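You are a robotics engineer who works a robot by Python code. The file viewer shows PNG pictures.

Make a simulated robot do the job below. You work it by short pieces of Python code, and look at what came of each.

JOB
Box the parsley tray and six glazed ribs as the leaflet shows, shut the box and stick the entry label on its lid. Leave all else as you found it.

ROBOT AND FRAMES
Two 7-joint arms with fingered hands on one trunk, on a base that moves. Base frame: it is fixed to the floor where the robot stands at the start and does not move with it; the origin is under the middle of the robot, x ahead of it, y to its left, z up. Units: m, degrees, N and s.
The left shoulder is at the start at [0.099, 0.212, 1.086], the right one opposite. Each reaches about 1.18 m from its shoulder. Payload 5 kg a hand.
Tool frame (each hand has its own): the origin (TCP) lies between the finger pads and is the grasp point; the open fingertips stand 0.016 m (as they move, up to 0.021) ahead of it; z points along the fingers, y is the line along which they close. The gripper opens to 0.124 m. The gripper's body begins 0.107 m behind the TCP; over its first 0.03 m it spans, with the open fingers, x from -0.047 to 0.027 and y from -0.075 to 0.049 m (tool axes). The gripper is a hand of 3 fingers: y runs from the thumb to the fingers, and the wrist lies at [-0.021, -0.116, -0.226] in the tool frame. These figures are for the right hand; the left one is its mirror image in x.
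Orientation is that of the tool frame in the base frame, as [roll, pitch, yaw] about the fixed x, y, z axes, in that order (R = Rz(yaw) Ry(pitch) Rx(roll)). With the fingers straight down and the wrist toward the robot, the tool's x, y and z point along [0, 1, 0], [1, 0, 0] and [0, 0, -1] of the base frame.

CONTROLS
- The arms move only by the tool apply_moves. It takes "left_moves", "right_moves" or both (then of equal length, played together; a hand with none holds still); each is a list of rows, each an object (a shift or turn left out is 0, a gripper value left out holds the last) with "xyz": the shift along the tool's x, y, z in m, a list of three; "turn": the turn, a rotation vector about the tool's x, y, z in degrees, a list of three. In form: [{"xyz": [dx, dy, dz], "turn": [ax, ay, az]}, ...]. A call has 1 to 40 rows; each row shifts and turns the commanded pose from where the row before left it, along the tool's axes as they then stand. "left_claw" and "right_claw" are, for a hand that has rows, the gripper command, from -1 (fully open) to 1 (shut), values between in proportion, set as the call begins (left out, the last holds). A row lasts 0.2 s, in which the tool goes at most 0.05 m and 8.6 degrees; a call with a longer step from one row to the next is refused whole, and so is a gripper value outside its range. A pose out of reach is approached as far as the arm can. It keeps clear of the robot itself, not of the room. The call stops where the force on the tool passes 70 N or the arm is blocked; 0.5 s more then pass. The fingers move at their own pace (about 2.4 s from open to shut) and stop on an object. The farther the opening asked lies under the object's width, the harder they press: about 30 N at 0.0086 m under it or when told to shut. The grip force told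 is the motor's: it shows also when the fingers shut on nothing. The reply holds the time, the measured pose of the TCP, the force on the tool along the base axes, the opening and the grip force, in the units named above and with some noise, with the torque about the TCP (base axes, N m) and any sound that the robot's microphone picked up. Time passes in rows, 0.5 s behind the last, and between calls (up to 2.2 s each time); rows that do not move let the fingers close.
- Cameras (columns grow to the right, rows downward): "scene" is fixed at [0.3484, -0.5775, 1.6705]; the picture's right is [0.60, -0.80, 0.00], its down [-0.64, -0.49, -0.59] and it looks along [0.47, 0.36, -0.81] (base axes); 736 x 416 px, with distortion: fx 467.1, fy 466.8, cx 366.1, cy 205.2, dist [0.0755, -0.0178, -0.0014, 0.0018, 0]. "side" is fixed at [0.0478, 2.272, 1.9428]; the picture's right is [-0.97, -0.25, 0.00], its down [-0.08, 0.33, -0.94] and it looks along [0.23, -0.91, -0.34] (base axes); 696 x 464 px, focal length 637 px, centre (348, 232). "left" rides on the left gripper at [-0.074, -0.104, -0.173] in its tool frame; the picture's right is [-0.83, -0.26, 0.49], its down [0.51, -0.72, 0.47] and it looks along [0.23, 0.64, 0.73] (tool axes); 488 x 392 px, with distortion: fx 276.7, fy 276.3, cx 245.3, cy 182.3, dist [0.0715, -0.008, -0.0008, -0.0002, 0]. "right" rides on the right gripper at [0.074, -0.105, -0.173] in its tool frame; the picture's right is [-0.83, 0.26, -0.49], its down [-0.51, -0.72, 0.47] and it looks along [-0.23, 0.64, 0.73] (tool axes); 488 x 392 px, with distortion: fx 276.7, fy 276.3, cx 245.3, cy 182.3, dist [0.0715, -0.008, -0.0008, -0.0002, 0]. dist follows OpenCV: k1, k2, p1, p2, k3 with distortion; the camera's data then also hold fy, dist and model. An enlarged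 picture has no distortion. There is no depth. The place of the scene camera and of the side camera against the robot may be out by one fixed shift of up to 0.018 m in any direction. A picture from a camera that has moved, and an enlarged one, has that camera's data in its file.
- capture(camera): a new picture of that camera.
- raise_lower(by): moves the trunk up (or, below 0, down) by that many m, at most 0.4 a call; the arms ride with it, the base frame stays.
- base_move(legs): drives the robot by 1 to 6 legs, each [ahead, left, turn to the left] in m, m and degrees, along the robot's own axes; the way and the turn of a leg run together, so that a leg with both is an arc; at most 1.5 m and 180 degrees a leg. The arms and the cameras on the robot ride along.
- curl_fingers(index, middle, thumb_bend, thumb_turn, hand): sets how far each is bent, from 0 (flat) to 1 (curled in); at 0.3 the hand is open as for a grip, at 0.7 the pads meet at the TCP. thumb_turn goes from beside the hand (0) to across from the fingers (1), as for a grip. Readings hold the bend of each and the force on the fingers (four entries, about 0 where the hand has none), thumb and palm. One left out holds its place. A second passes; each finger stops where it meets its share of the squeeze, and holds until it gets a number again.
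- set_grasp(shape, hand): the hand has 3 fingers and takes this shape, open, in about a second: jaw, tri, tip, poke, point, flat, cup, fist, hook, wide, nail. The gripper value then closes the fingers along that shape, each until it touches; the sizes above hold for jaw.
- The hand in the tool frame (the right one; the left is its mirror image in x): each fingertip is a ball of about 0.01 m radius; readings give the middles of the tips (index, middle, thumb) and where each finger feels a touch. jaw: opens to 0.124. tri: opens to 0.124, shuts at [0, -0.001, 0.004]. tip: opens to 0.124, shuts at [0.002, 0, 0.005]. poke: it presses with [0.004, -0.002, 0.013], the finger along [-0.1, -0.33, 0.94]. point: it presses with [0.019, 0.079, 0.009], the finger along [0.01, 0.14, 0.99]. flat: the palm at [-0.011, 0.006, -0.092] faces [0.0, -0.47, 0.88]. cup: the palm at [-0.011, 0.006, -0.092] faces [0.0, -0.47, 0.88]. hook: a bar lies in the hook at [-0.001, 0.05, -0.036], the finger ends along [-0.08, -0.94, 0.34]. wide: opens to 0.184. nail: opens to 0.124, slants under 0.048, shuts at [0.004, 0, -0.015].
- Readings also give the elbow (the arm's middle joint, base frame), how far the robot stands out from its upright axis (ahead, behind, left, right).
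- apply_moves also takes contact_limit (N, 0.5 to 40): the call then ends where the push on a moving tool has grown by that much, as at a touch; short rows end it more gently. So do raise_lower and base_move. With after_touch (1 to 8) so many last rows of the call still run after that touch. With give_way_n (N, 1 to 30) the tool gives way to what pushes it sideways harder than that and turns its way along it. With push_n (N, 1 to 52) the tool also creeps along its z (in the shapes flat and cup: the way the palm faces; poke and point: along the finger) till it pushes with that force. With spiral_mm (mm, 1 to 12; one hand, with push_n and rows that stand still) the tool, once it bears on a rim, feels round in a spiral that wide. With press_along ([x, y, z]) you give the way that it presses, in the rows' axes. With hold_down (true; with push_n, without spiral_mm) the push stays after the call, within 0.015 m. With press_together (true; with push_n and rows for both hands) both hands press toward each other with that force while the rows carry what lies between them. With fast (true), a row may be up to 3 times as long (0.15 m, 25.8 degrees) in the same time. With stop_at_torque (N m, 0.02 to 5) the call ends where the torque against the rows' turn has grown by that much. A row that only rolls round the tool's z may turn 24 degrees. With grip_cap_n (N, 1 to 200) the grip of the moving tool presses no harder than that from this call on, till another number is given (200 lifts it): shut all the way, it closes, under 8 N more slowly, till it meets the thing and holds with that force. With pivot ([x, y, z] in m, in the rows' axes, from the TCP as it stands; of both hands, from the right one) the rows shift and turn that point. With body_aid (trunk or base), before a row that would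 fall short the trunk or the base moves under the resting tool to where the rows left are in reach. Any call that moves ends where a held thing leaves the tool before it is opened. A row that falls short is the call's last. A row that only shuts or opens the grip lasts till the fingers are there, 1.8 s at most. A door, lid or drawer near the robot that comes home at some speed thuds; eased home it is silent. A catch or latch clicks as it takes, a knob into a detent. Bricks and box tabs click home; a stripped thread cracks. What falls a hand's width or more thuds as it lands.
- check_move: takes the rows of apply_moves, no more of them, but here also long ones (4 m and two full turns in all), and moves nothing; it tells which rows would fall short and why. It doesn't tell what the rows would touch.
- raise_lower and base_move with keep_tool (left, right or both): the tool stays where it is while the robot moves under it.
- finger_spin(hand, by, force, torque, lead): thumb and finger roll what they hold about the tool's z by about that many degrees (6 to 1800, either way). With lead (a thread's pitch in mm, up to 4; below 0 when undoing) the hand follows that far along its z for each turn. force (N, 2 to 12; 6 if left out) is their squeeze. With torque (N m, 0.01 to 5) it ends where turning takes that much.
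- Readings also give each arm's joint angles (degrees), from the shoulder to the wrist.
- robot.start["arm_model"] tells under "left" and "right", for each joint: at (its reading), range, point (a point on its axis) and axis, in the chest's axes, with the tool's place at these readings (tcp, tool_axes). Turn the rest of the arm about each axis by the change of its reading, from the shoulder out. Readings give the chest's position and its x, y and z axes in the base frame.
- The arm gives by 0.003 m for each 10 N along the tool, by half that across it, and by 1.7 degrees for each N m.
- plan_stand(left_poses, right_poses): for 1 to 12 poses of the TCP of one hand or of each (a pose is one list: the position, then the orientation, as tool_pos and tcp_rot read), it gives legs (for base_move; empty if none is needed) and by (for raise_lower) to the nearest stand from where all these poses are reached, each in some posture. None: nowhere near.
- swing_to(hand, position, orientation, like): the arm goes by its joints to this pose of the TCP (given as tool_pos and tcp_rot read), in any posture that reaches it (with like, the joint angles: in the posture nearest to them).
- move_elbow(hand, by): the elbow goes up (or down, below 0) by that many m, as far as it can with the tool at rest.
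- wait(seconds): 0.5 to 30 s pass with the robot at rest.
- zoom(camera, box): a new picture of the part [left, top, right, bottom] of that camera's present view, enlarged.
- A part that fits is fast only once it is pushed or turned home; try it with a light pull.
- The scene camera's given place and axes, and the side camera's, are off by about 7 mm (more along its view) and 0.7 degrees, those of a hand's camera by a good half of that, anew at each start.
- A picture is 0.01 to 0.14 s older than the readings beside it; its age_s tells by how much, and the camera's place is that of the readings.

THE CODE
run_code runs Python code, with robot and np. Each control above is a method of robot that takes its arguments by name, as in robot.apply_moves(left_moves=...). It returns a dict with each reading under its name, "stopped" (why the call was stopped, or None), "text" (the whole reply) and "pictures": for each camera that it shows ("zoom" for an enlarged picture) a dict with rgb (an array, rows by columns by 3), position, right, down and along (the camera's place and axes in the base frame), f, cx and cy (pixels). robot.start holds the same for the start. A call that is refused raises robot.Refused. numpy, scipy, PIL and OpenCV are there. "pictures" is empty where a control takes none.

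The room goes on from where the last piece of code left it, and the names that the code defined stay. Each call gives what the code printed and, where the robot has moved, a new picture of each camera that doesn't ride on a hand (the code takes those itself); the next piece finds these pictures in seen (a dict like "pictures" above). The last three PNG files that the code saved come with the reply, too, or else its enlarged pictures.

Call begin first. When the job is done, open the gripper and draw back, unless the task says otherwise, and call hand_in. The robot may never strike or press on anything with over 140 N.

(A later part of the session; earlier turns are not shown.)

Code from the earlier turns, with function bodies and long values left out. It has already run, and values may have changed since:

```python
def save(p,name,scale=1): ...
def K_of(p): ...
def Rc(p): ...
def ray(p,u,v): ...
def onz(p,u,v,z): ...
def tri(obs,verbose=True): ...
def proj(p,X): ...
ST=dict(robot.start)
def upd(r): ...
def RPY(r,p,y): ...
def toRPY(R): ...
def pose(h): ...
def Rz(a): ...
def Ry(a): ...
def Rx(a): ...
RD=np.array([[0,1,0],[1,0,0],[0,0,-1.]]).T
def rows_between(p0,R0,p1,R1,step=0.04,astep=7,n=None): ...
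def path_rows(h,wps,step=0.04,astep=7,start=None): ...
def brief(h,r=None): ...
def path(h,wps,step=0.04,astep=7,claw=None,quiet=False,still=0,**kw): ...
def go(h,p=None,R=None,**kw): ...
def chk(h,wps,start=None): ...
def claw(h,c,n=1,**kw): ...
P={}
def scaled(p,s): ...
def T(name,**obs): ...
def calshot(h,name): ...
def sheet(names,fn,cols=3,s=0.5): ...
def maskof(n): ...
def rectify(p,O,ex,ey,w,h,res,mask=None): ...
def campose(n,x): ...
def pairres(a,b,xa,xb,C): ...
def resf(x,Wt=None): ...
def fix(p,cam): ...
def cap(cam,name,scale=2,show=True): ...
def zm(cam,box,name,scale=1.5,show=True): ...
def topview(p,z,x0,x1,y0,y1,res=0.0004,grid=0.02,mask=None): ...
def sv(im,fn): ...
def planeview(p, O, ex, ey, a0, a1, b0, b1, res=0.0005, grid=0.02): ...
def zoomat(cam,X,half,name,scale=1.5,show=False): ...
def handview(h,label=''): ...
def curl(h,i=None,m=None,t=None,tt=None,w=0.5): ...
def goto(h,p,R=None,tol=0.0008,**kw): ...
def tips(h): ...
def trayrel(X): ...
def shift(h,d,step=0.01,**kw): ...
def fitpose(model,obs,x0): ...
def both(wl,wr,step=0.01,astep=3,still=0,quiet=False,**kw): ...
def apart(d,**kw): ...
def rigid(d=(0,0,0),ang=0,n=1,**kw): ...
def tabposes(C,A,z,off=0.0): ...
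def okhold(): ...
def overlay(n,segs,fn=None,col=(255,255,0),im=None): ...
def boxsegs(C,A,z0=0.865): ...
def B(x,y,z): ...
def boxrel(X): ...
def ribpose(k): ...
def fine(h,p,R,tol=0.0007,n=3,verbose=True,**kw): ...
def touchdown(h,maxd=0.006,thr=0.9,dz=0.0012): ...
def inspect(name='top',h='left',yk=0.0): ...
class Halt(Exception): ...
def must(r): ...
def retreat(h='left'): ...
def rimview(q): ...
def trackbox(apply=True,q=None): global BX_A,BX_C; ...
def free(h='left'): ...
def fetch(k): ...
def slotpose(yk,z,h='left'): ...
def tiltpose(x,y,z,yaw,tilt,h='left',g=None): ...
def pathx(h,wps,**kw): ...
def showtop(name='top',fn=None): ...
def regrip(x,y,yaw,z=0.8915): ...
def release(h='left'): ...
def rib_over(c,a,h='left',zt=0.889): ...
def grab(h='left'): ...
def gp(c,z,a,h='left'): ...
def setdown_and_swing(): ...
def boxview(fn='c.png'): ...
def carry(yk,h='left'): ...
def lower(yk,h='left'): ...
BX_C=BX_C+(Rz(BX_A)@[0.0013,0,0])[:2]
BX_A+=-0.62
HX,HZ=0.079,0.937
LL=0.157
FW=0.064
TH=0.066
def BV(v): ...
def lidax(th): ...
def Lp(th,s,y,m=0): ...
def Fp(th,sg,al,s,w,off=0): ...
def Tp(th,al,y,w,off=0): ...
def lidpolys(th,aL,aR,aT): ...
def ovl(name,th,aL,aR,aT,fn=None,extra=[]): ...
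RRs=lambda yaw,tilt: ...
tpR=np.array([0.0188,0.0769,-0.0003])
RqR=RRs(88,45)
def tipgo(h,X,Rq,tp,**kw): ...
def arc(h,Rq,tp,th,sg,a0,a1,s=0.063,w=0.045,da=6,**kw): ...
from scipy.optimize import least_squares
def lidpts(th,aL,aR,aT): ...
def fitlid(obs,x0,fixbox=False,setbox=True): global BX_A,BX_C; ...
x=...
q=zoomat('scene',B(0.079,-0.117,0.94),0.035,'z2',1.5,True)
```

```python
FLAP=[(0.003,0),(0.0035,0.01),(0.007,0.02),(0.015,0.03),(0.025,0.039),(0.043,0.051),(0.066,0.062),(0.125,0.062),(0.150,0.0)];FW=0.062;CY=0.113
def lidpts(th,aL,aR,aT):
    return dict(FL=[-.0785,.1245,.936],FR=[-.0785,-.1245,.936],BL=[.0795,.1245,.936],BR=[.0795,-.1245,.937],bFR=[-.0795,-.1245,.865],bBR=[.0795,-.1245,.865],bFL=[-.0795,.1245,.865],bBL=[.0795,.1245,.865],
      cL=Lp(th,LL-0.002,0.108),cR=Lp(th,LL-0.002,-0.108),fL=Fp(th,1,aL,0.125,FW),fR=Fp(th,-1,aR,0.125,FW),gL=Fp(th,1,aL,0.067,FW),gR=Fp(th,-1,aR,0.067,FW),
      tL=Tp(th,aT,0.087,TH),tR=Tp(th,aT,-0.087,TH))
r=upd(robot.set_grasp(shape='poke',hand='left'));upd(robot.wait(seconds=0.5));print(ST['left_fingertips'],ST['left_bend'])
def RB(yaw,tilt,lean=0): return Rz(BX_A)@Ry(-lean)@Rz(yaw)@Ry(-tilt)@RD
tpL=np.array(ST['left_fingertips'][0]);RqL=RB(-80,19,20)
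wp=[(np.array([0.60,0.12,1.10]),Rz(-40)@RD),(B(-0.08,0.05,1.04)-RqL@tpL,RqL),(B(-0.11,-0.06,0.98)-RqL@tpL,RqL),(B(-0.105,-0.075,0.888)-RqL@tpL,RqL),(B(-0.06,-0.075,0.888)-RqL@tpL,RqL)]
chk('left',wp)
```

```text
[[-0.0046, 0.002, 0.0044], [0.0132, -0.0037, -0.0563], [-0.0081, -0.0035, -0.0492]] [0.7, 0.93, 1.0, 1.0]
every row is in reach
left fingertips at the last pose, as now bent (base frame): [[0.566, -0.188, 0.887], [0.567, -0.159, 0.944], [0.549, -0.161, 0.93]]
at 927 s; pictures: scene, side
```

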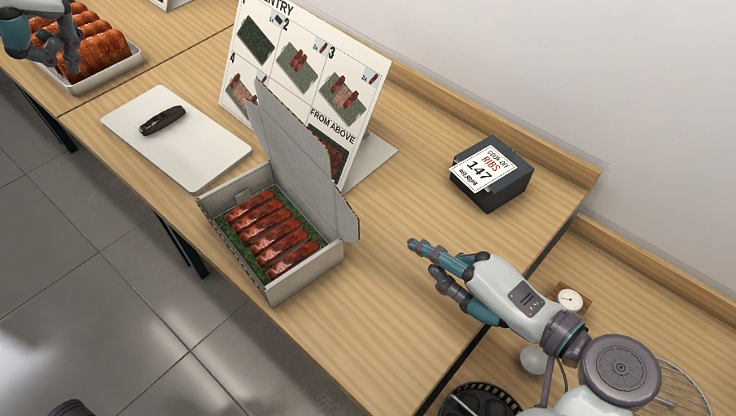

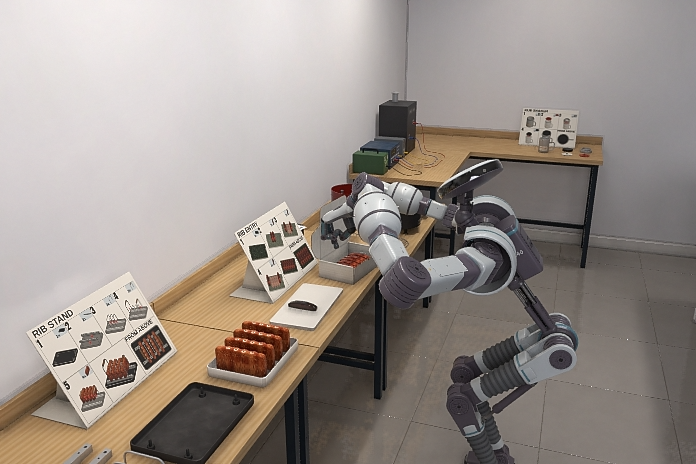

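```python
RqL=RB(-80,19,35)
wp=[(np.array([0.60,0.12,1.10]),Rz(-40)@RD),(B(-0.08,0.02,1.04)-RqL@tpL,RqL),(B(-0.11,-0.06,0.98)-RqL@tpL,RqL),(B(-0.108,-0.075,0.890)-RqL@tpL,RqL),(B(-0.06,-0.075,0.888)-RqL@tpL,RqL)]
r=chk('left',wp)
if r['text'].startswith('every'):
    must(path('left',wp[:3]));must(path('left',wp[3:4],step=0.015,contact_limit=5))
    print(tips('left'),ST['left_elbow'],ST['left_joint angles'])
    zm('scene',[170,120,420,370],'a',1.5);cap('left','b',2)
```

```text
every row is in reach
left fingertips at the last pose, as now bent (base frame): [[0.566, -0.188, 0.888], [0.552, -0.155, 0.94], [0.539, -0.158, 0.923]]
left t=931.3 pos=[ 0.5234 -0.1559  0.9852] rot=[154.2 -34.2  -2.6] F=[0.5, 0.4, 0.9] T=[0.01, 0.0, 0.02] w=0.0002 g=0.0 ff=[0.0, 0.0, 0.0, 0.0, 0.1, 0.1]
  >> left joints allow a turn about the tool's z of: [220.0, -30.0]
left t=935.5 pos=[ 0.5228 -0.1729  0.8939] rot=[154.1 -33.9  -3.1] F=[0.3, -0.4, 0.0] T=[-0.03, -0.01, 0.0] w=0.0002 g=0.1 ff=[0.0, 0.0, 0.0, 0.0, 0.1, 0.0]
  >> left joints allow a turn about the tool's z of: [250.0, -50.0]
[[ 0.5205 -0.1765  0.8888]
 [ 0.5079 -0.1441  0.942 ]
 [ 0.4931 -0.1464  0.9252]] [0.4881, 0.4705, 0.9697] [109.2, 36.9, -81.1, 136.2, 46.9, -36.7, -2.2]
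at 935 s; pictures: scene, side, a.png, b.png
```

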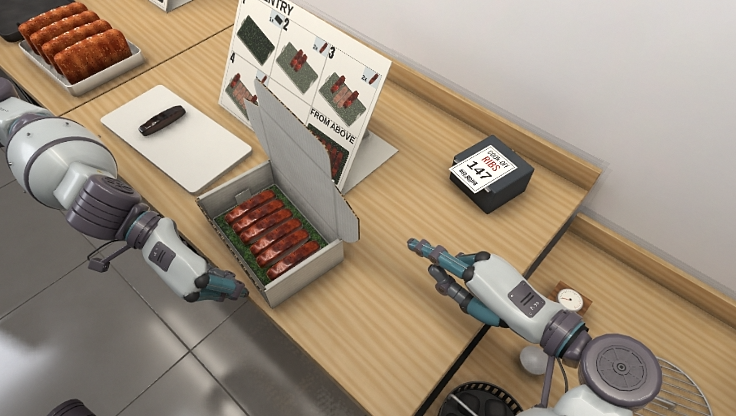

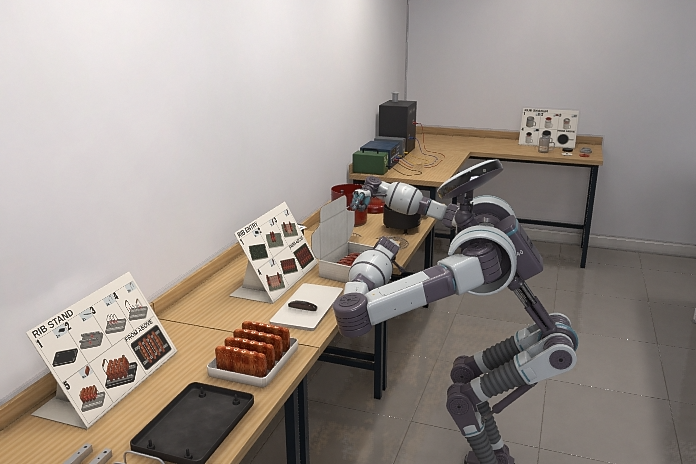

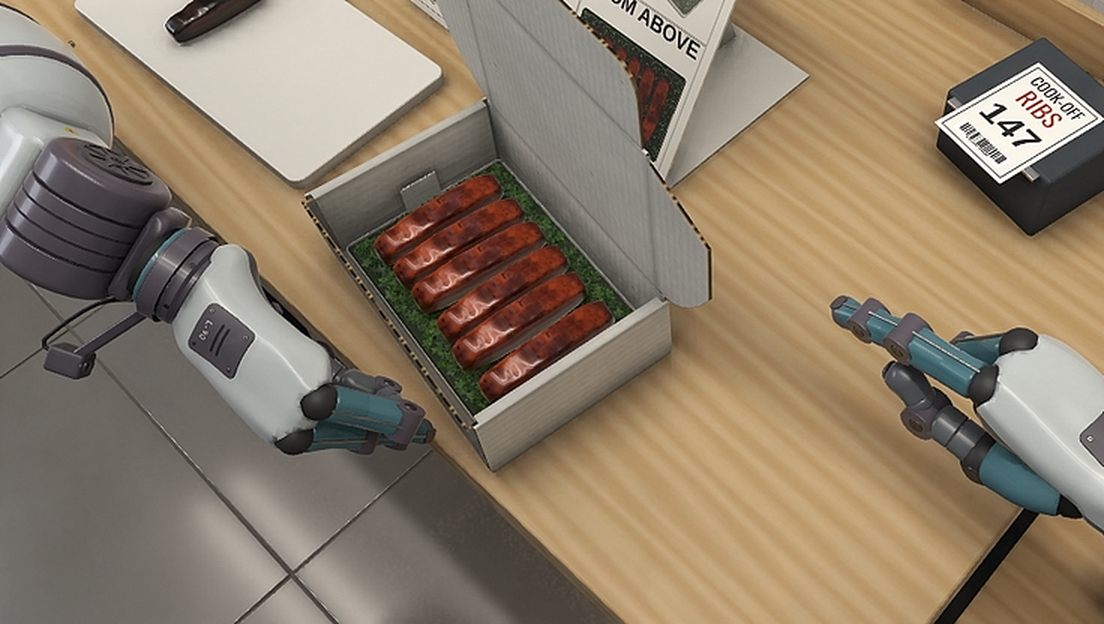

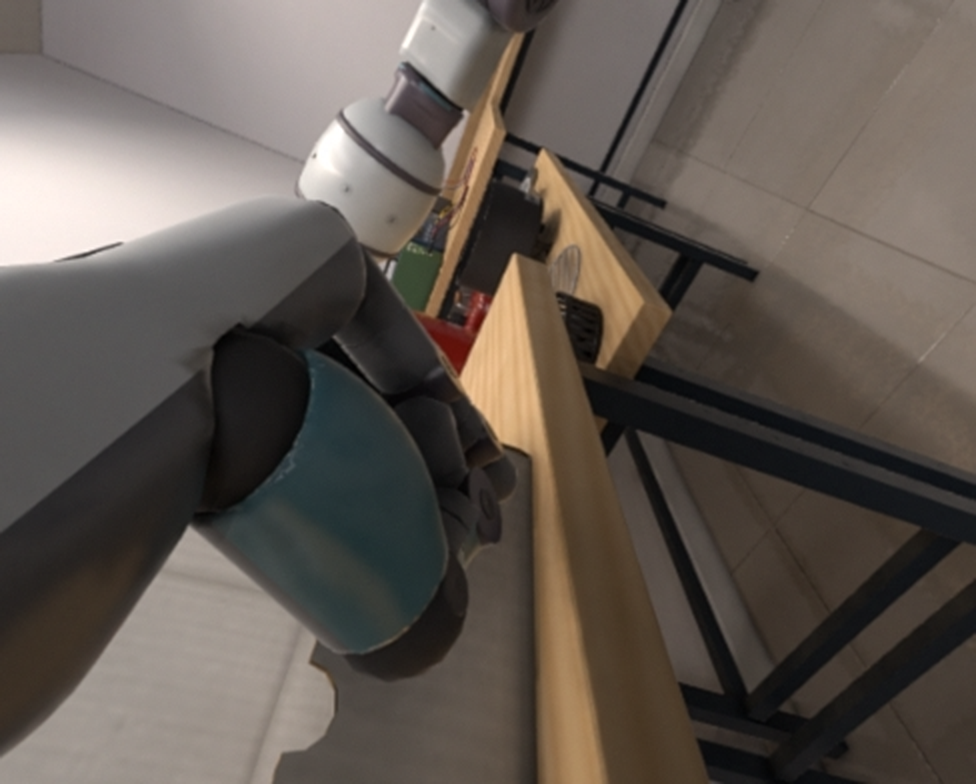

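```python
must(shift('left',[0.045,-0.012,0],step=0.005,contact_limit=6,still=3));print(ST.get('left_mean force'))
must(shift('left',[-0.02,0.005,0.0],step=0.01))
must(shift('left',[-0.01,0.02,0.10],step=0.03))
zm('scene',[200,60,450,310],'a',2)
```

```text
left t=938.2 pos=[ 0.5656 -0.1862  0.8932] rot=[154.1 -34.1  -3.1] F=[-1.9, 1.0, 0.5] T=[0.0, 0.0, -0.02] w=0.0002 g=0.0 ff=[1.6, 0.0, 0.0, 0.0, 0.1, 0.1]
  >> left joints allow a turn about the tool's z of: [250.0, -150.0]
[-1.32, -0.45, -0.06]
left t=939.3 pos=[ 0.5481 -0.1825  0.8941] rot=[154.1 -34.   -3.1] F=[-0.2, 0.1, 0.7] T=[0.01, -0.01, -0.02] w=0.0002 g=0.1 ff=[0.1, 0.0, 0.1, 0.0, 0.0, 0.0]
  >> left joints allow a turn about the tool's z of: [250.0, -150.0]
left t=940.7 pos=[ 0.536  -0.1612  0.9949] rot=[154.1 -34.   -3.1] F=[-0.9, -0.2, 0.0] T=[0.0, -0.02, 0.01] w=0.0002 g=0.0 ff=[0.1, 0.0, 0.0, 0.1, 0.0, 0.1]
  >> left joints allow a turn about the tool's z of: [220.0, -40.0]
at 941 s; pictures: scene, side, a.png
```

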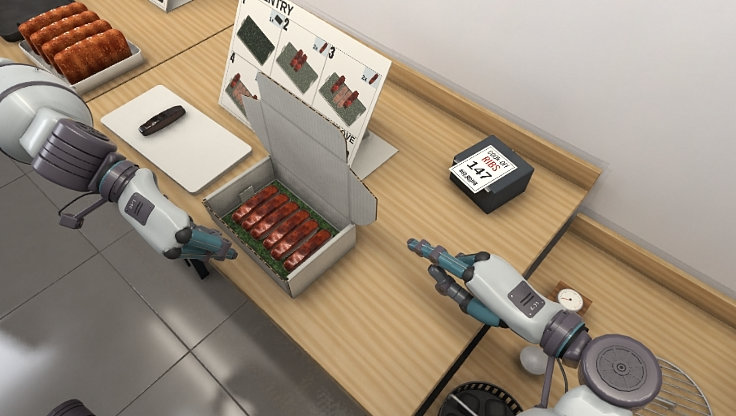

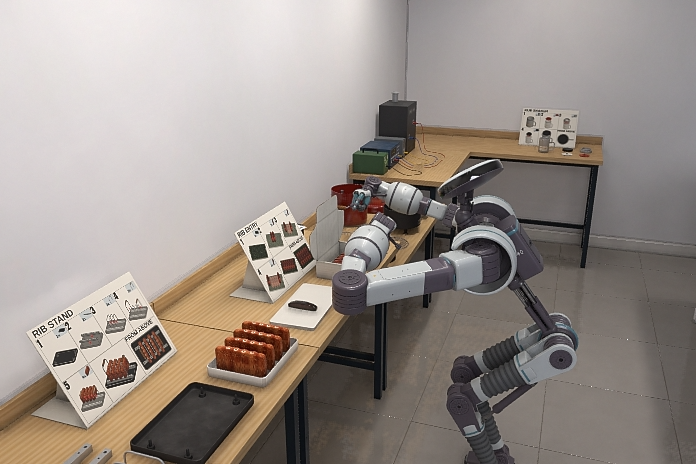

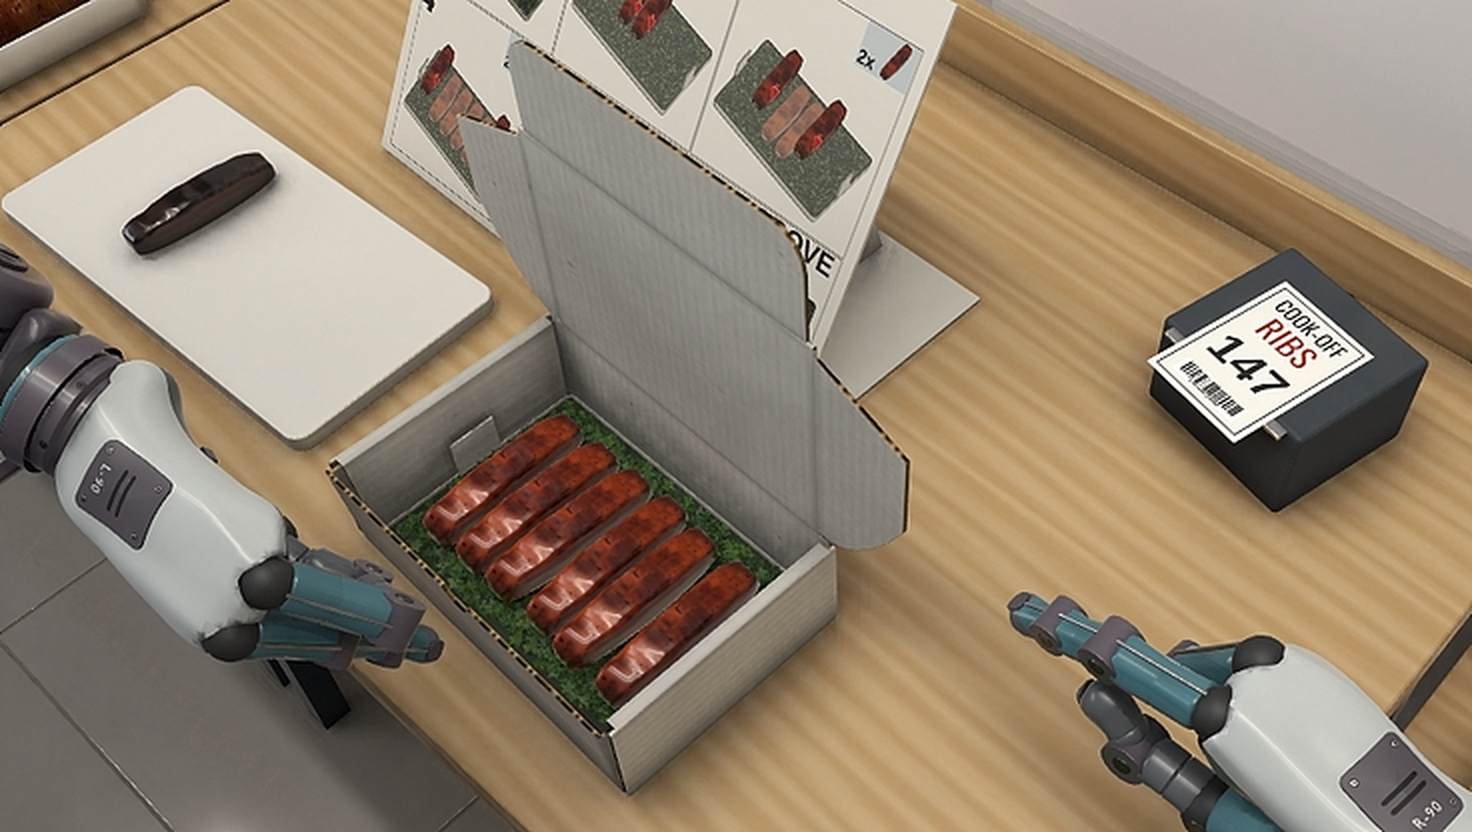

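```python
x=fitlid({'a':dict(FL=(333,461),BL=(550,316),BR=(835,546),FR=(611,734),bFR=(629,791),bBR=(836,613),cL=(523,132),cR=(808,343),fL=(461,117),fR=(906,463),gR=(905,528))},[90,0,0,0])
RqL=RB(-80,19,12)
must(tipgo('left',B(-0.052,-0.120,0.975),RqL,tpL))
must(goto('left',B(-0.052,-0.120,0.952)-RqL@tpL,RqL,step=0.01))
print(tips('left'),ST['left_elbow'])
must(tipgo('right',B(0.06,-0.28,1.02),RqR,tpR))
cap('right','b',2,False);ovl('b',*x);zoomat('right',B(-0.052,-0.120,0.945),0.04,'c',1.5,True);zoomat('scene',B(-0.052,-0.120,0.945),0.06,'d',1.5,True)
```

```text
box [ 0.6657 -0.1358 -7.6098] th,aL,aR,aT [90.5 -1.1 -0.2  0. ] res [-0. -2. -1. -3. -0.  1.  3. -1.  1.  4.  1.  3. -1. -3. -2.  1. -2. -3.  1. -2. -1.  3.]
left t=941.9 pos=[ 0.6024 -0.2447  0.9805] rot=[158.9 -12.    2.5] F=[-0.3, 0.1, 0.6] T=[0.02, 0.0, 0.0] w=0.0002 g=0.1 ff=[0.0, 0.1, 0.1, 0.0, 0.0, 0.0]
  >> left joints allow a turn about the tool's z of: [180.0, -150.0]
left t=943.6 pos=[ 0.6015 -0.2436  0.9549] rot=[159.  -11.8   2.8] F=[-0.7, 0.8, -0.4] T=[0.0, 0.01, 0.01] w=0.0002 g=0.1 ff=[0.0, 0.0, 0.0, 0.0, 0.0, 0.0]
  >> left joints allow a turn about the tool's z of: [180.0, -150.0]
[[ 0.5968 -0.2461  0.9506]
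 [ 0.6028 -0.2199  1.0078]
 [ 0.583  -0.2235  0.9975]] [0.5466, 0.3812, 1.0563]
right t=944.3 pos=[ 0.6953 -0.4793  0.9667] rot=[134.9   0.  168.3] F=[-0.5, 1.2, 0.2] T=[-0.02, 0.02, -0.06] w=0.0002 g=0.0 ff=[0.0, 0.1, 0.0, 0.1, 0.0, 0.1]
  >> right joints allow a turn about the tool's z of: [260.0, -50.0]
at 944 s; pictures: scene, side, b_o.png, c.png, d.png
```

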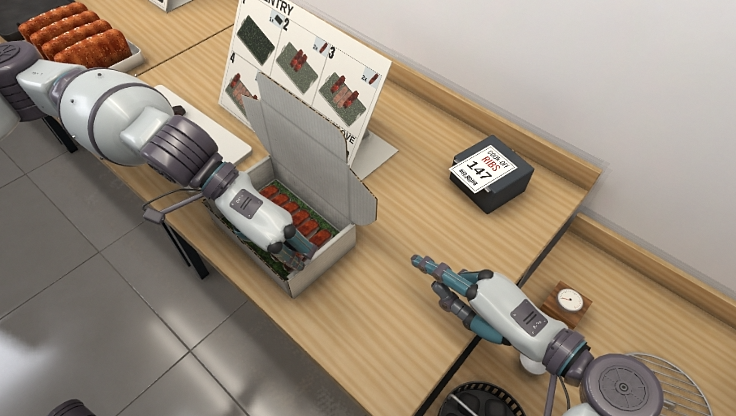

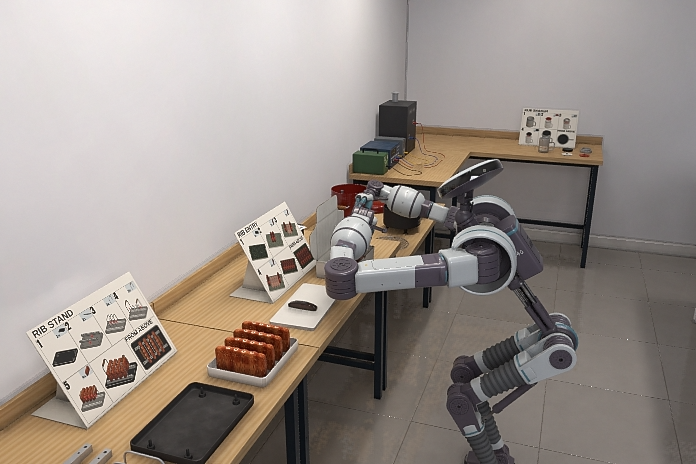

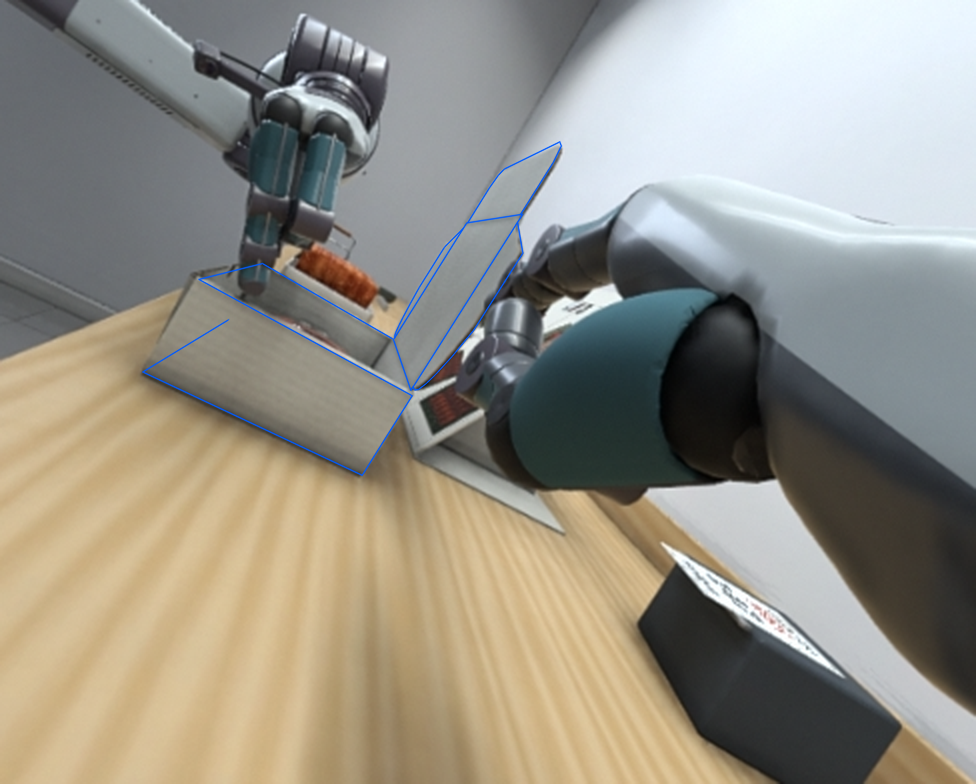

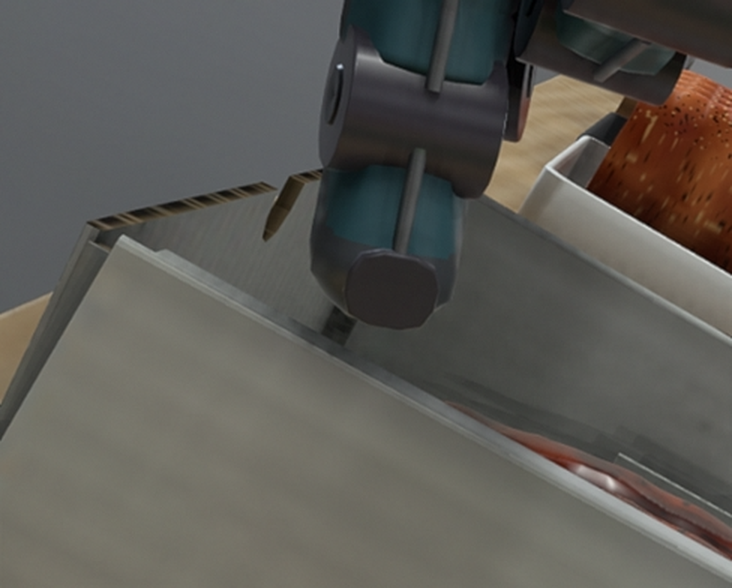

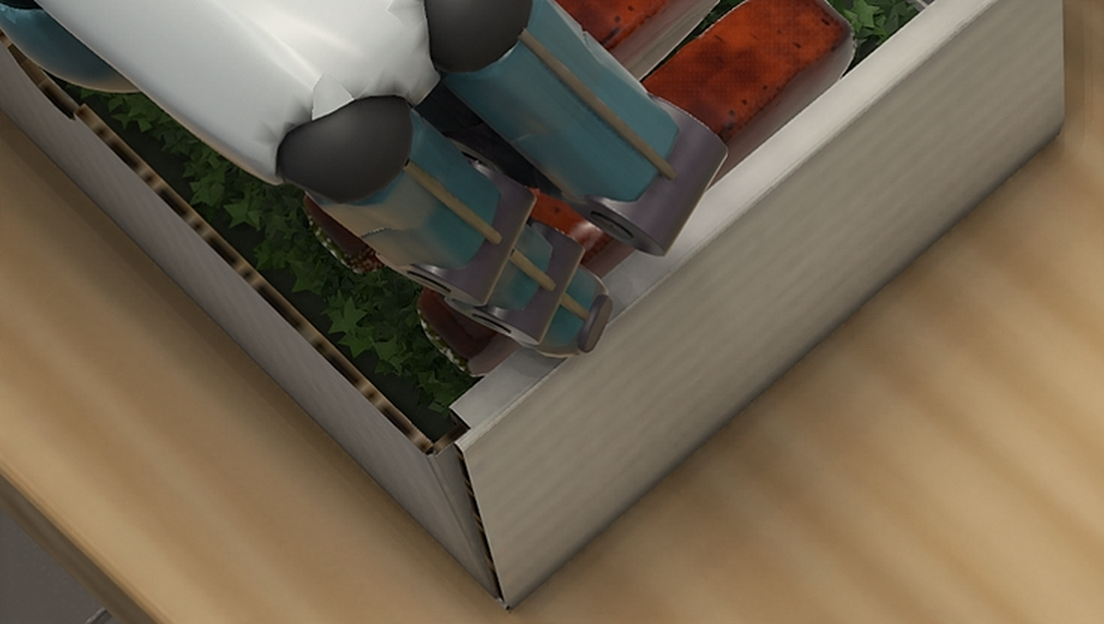

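```python
X=T('tip',d=(562,312),c=(387,258));print(boxrel(X),boxrel(tips('left')[0]))
for uv in [(530,392),(505,372),(700,235),(680,212)]: print(boxrel(onz(P['d'],*uv,0.936)))
```

```text
tip                    [ 0.5978 -0.2516  0.9514] [0.6 0.6]
[-0.0519 -0.1238  0.9514] [-0.0538 -0.1186  0.951 ]
[-0.0638 -0.1251  0.936 ]
[-0.0644 -0.1184  0.936 ]
[-0.0179 -0.1227  0.936 ]
[-0.0171 -0.116   0.936 ]
at 944 s; pictures: none, as the robot has not moved
```

```python
must(shift('left',BV([0,0.002,0]),step=0.002))
def press(h,N,hold=True,d=(0,0,-1),n=8):
    p,R=pose(h)
    r=upd(robot.apply_moves(**{h+'_moves':[{'xyz':[0,0,0]}]*n},push_n=N,press_along=list(R.T@np.array(d,float)),hold_down=hold));brief(h,r)
    print('tip',boxrel(tips(h)[0]),ST[h+'_bend'],ST.get(h+'_mean force'));return r
must(shift('left',[0,0,-0.008],step=0.002,contact_limit=3))
print(boxrel(tips('left')[0]))
r=press('left',6,False)
r=press('left',15);print(r['text'][-600:])
zoomat('right',B(-0.052,-0.120,0.945),0.04,'c',1.5,True);zoomat('scene',B(-0.052,-0.120,0.945),0.06,'d',1.5,True)
```

```text
left t=944.9 pos=[ 0.6014 -0.2413  0.9551] rot=[158.9 -11.9   2.8] F=[0.0, 0.7, -0.2] T=[0.03, 0.0, -0.01] w=0.0002 g=0.1 ff=[0.0, 0.1, 0.0, 0.1, 0.0, 0.1]
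  >> left joints allow a turn about the tool's z of: [180.0, -150.0]
left t=946.8 pos=[ 0.5996 -0.243   0.9488] rot=[158.9 -11.9   2.8] F=[-0.7, -0.1, 2.2] T=[0.03, -0.01, 0.02] w=0.0002 g=0.1 ff=[1.7, 0.0, 0.0, 0.1, 0.0, 0.0]
  STOPPED: stopped in row 5 (left hand): the force on the tool changed by as much as was asked; the commanded pose now lies on the row's line, as far along as the tool got
  >> left joints allow a turn about the tool's z of: [180.0, -150.0]
  >> stopped in row 5 (left hand): the force on the tool changed by as much as was asked; the commanded pose now lies on the row's line, as far along as the tool got
Traceback (most recent call last):
  File "code106", line 6, in <module>
    must(shift('left',[0,0,-0.008],step=0.002,contact_limit=3))
    ~~~~^^^^^^^^^^^^^^^^^^^^^^^^^^^^^^^^^^^^^^^^^^^^^^^^^^^^^^^
  File "code59", line 4, in must
    if r and r.get('stopped'): raise Halt(r['stopped'])
                               ^^^^^^^^^^^^^^^^^^^^^^^^
Halt: stopped in row 5 (left hand): the force on the tool changed by as much as was asked; the commanded pose now lies on the row's line, as far along as the tool got
at 947 s; pictures: scene, side
```

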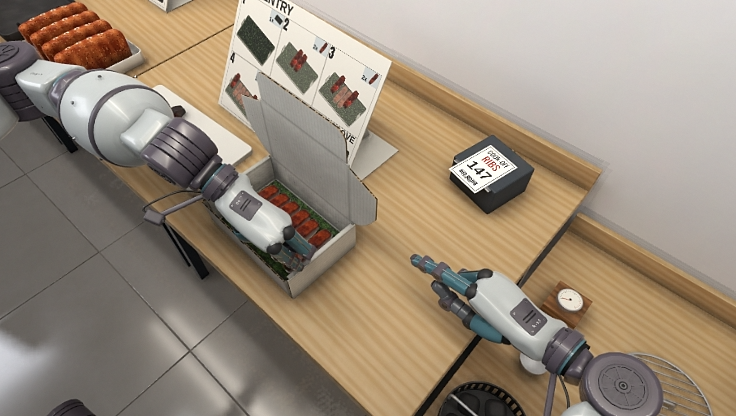

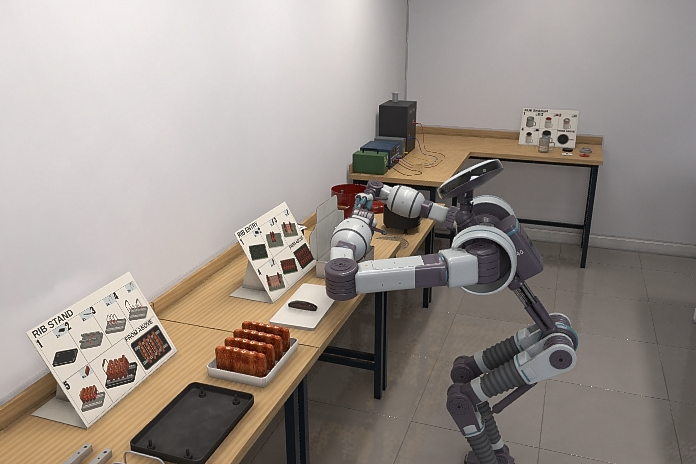

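```python
print(boxrel(tips('left')[0]))
r=press('left',7,False)
r=press('left',15);print(r['text'][-400:])
zoomat('right',B(-0.052,-0.120,0.945),0.04,'c',1.5,True);zoomat('scene',B(-0.052,-0.120,0.945),0.06,'d',1.5,True)
```

```text
[-0.0541 -0.1172  0.9446]
left t=948.6 pos=[ 0.5998 -0.2424  0.9479] rot=[158.8 -11.9   2.8] F=[0.4, -0.9, 6.1] T=[-0.05, 0.0, 0.0] w=0.0002 g=0.1 ff=[6.4, 0.1, 0.0, 0.1, 0.0, 0.0]
  >> left joints allow a turn about the tool's z of: [180.0, -150.0]
tip [-0.0539 -0.1166  0.9437] [0.71, 0.93, 1.0, 1.0] [0.48, 0.02, 5.63]
left t=950.5 pos=[ 0.6002 -0.242   0.9462] rot=[158.7 -11.9   3. ] F=[1.6, -0.6, 16.2] T=[-0.03, 0.04, 0.02] w=0.0002 g=0.1 ff=[15.6, 0.0, 0.1, 0.0, 0.0, 0.0]
  >> left joints allow a turn about the tool's z of: [180.0, -150.0]
tip [-0.0536 -0.1162  0.942 ] [0.71, 0.93, 1.0, 1.0] [0.63, -0.09, 13.62]
8, -17.1, 77.2, 147.0, -86.1, -74.4]
right_elbow: [0.2419, -0.6482, 0.9478]
left joints allow a turn about the tool's z of: [180.0, -150.0]
trunk travel left (down, up): [-0.275, 0.289]
robot x, y, heading: [-0.0012, -0.0023, -0.1]
stands out: [0.726, 0.298, 0.46, 0.798]
chest position: [0.0817, 0.0015, 1.0979]
chest axes: [[0.8078, -0.0002, -0.5895], [0.0, 1.0, -0.0005], [0.5895, 0.0004, 0.8078]]
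at 951 s; pictures: scene, side, c.png, d.png
```

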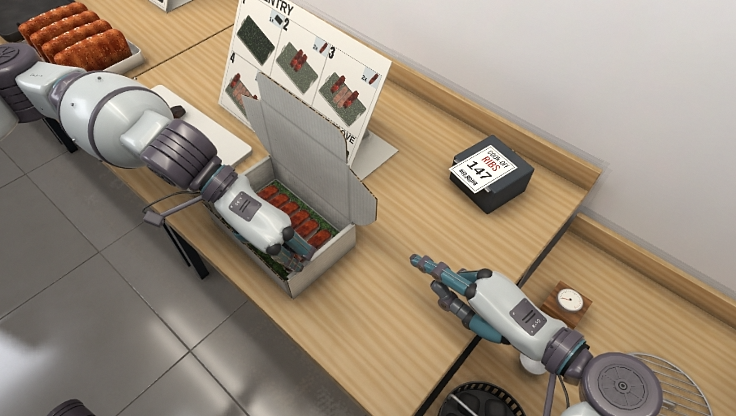

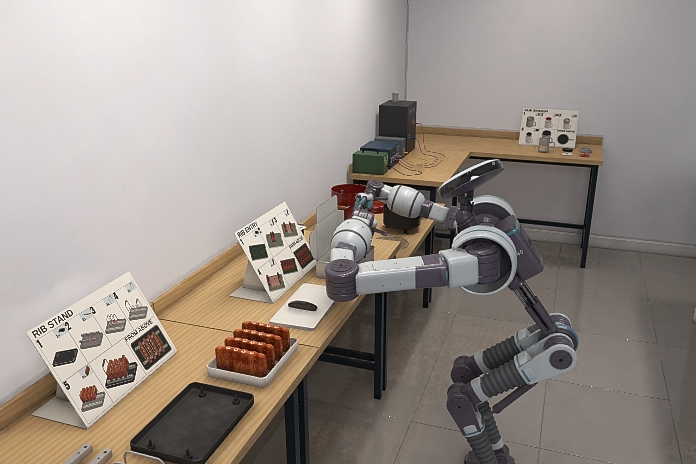

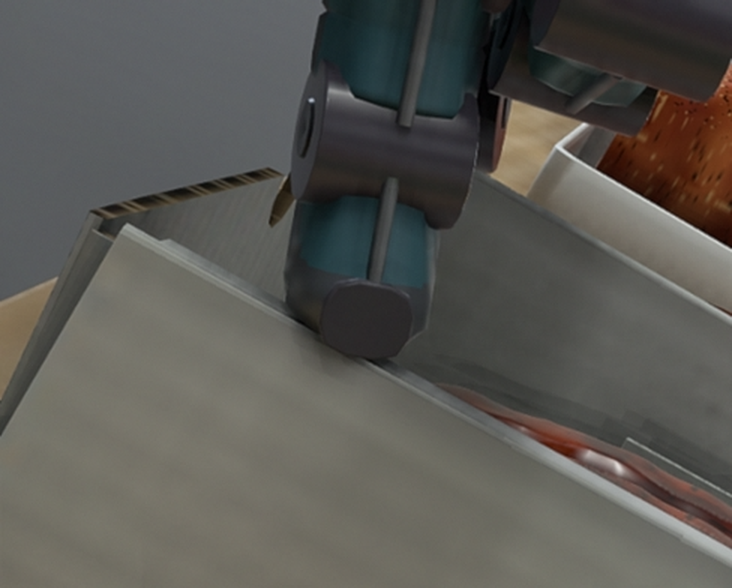

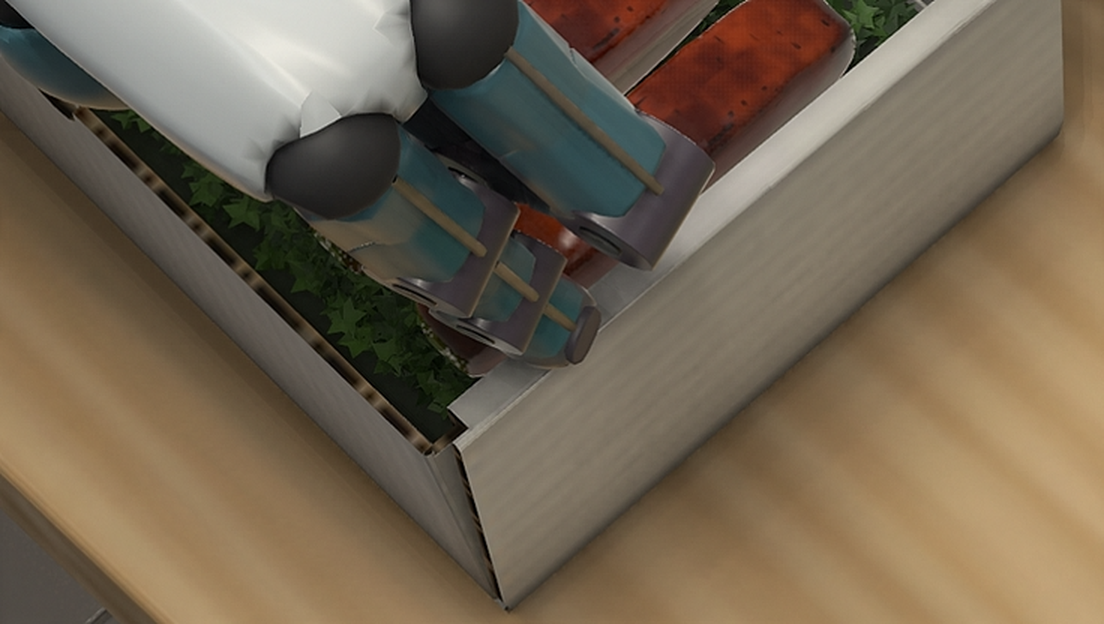

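```python
RqR=RRs(85,45)
must(path('right',[(B(0.102,-0.24,1.01)-RqR@tpR,RqR),(B(0.102,-0.16,1.0)-RqR@tpR,RqR)],step=0.015))
r=upd(robot.move_elbow(hand='right',by=0.10));print(r['stopped'],ST['right_elbow'],ST['right_joint angles'],ST['left_force'])
must(arc('right',RqR,tpR,88,-1,0,45,s=0.062,w=0.047,contact_limit=9,still=4));print(ST.get('right_mean force'),ST['left_force'])
zm('scene',[200,60,450,310],'a',2,False);ovl('a',85,0,40,0);cap('right','b',2,False);ovl('b',85,0,40,0)
```

```text
right t=953.9 pos=[ 0.7532 -0.3639  0.9436] rot=[135.1   0.1 167.5] F=[0.5, 0.2, 0.8] T=[0.0, 0.0, 0.02] w=0.0002 g=0.1 ff=[0.0, 0.0, 0.0, 0.0, 0.0, 0.0]
  >> right joints allow a turn about the tool's z of: [230.0, -110.0]
None [0.283, -0.6468, 1.0057] [97.6, 69.2, -59.0, 82.3, 160.0, -68.1, -83.8] [-0.4, 4.4, 16.2]
right t=958.9 pos=[ 0.7045 -0.3539  0.946 ] rot=[134.8  -0.5 167.2] F=[2.7, -1.9, -1.7] T=[0.08, 0.16, -0.18] w=0.1191 g=0.1 ff=[3.5, 0.1, 0.0, 0.0, 0.0, 0.0]
  >> right joints allow a turn about the tool's z of: [60.0, -120.0]
[3.07, -2.37, -1.09] [-1.1, 3.8, 15.0]
at 959 s; pictures: scene, side, a_o.png, b_o.png
```

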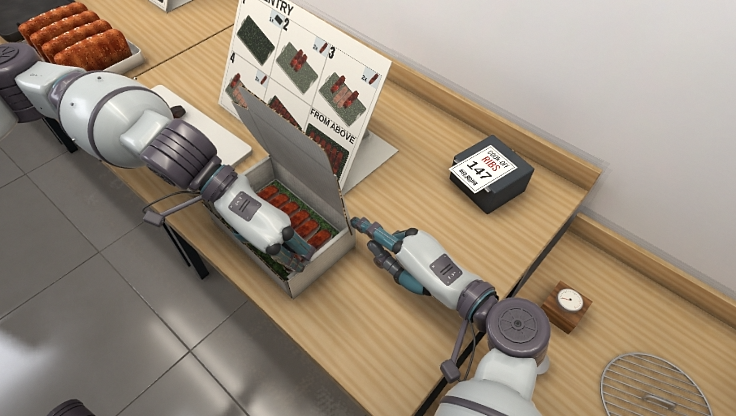

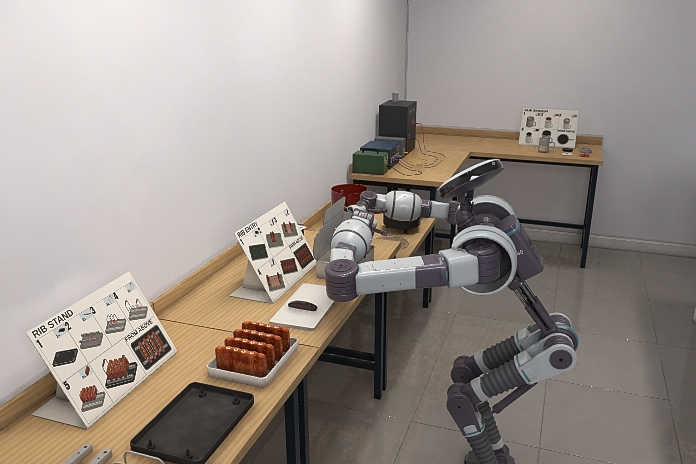

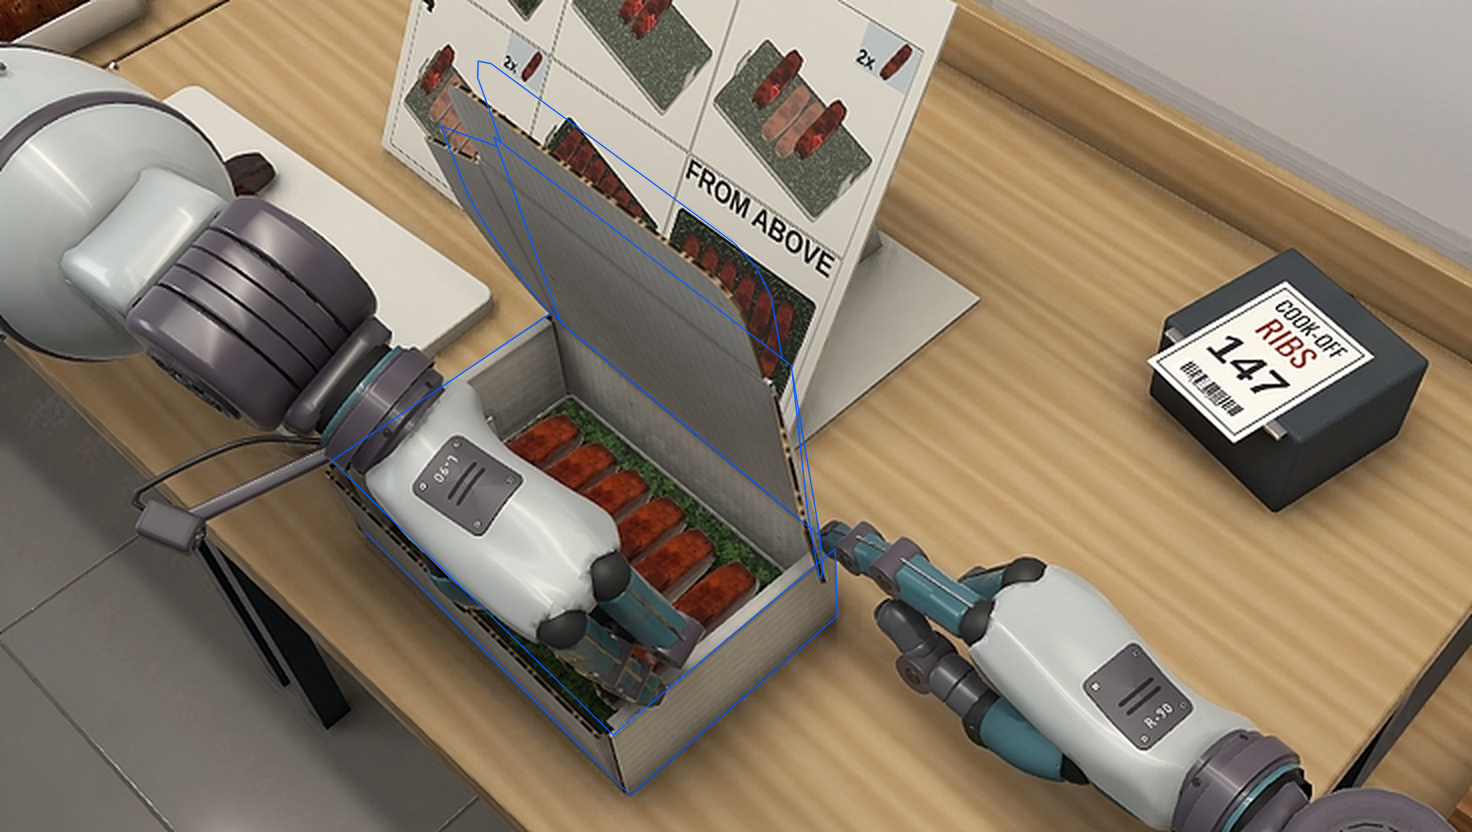

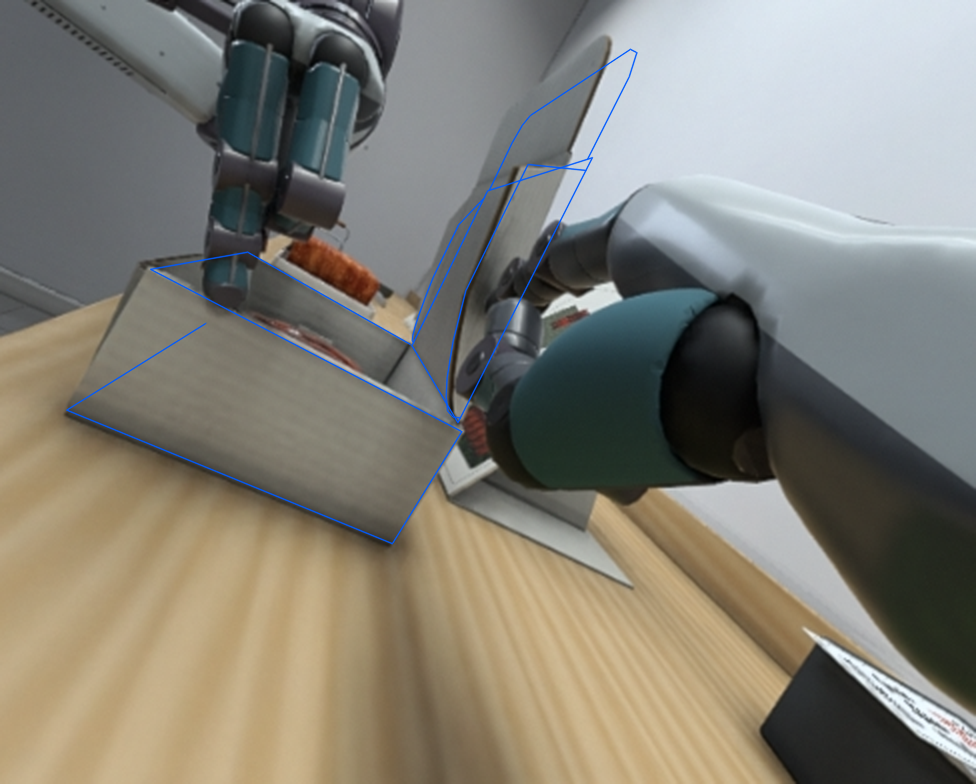

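```python
must(arc('right',RqR,tpR,86,-1,45,70,s=0.062,w=0.047,contact_limit=8,still=4));print(ST.get('right_mean force'),ST['left_force'])
must(arc('right',RqR,tpR,86,-1,70,95,s=0.062,w=0.047,contact_limit=8,still=4));print(ST.get('right_mean force'),ST['left_force'])
zm('scene',[200,60,450,310],'a',2,False);ovl('a',86,0,90,0);cap('right','b',2,False);ovl('b',86,0,90,0)
```

```text
right t=961.1 pos=[ 0.688  -0.3356  0.9414] rot=[134.7   0.3 167.4] F=[1.3, -2.2, 0.5] T=[0.18, 0.09, -0.05] w=0.1191 g=0.1 ff=[2.5, 0.0, 0.0, 0.0, 0.1, 0.1]
  >> right joints allow a turn about the tool's z of: [60.0, -120.0]
[1.46, -2.21, 0.61] [-0.8, 3.5, 14.8]
right t=963.3 pos=[ 0.6817 -0.3154  0.9413] rot=[134.9   0.  167.3] F=[-0.3, -1.8, -0.2] T=[0.12, 0.02, -0.02] w=0.1191 g=0.0 ff=[2.0, 0.0, 0.0, 0.0, 0.0, 0.1]
  >> right joints allow a turn about the tool's z of: [50.0, -120.0]
[0.55, -1.89, 0.23] [0.3, 3.1, 15.8]
at 963 s; pictures: scene, side, a_o.png, b_o.png
```

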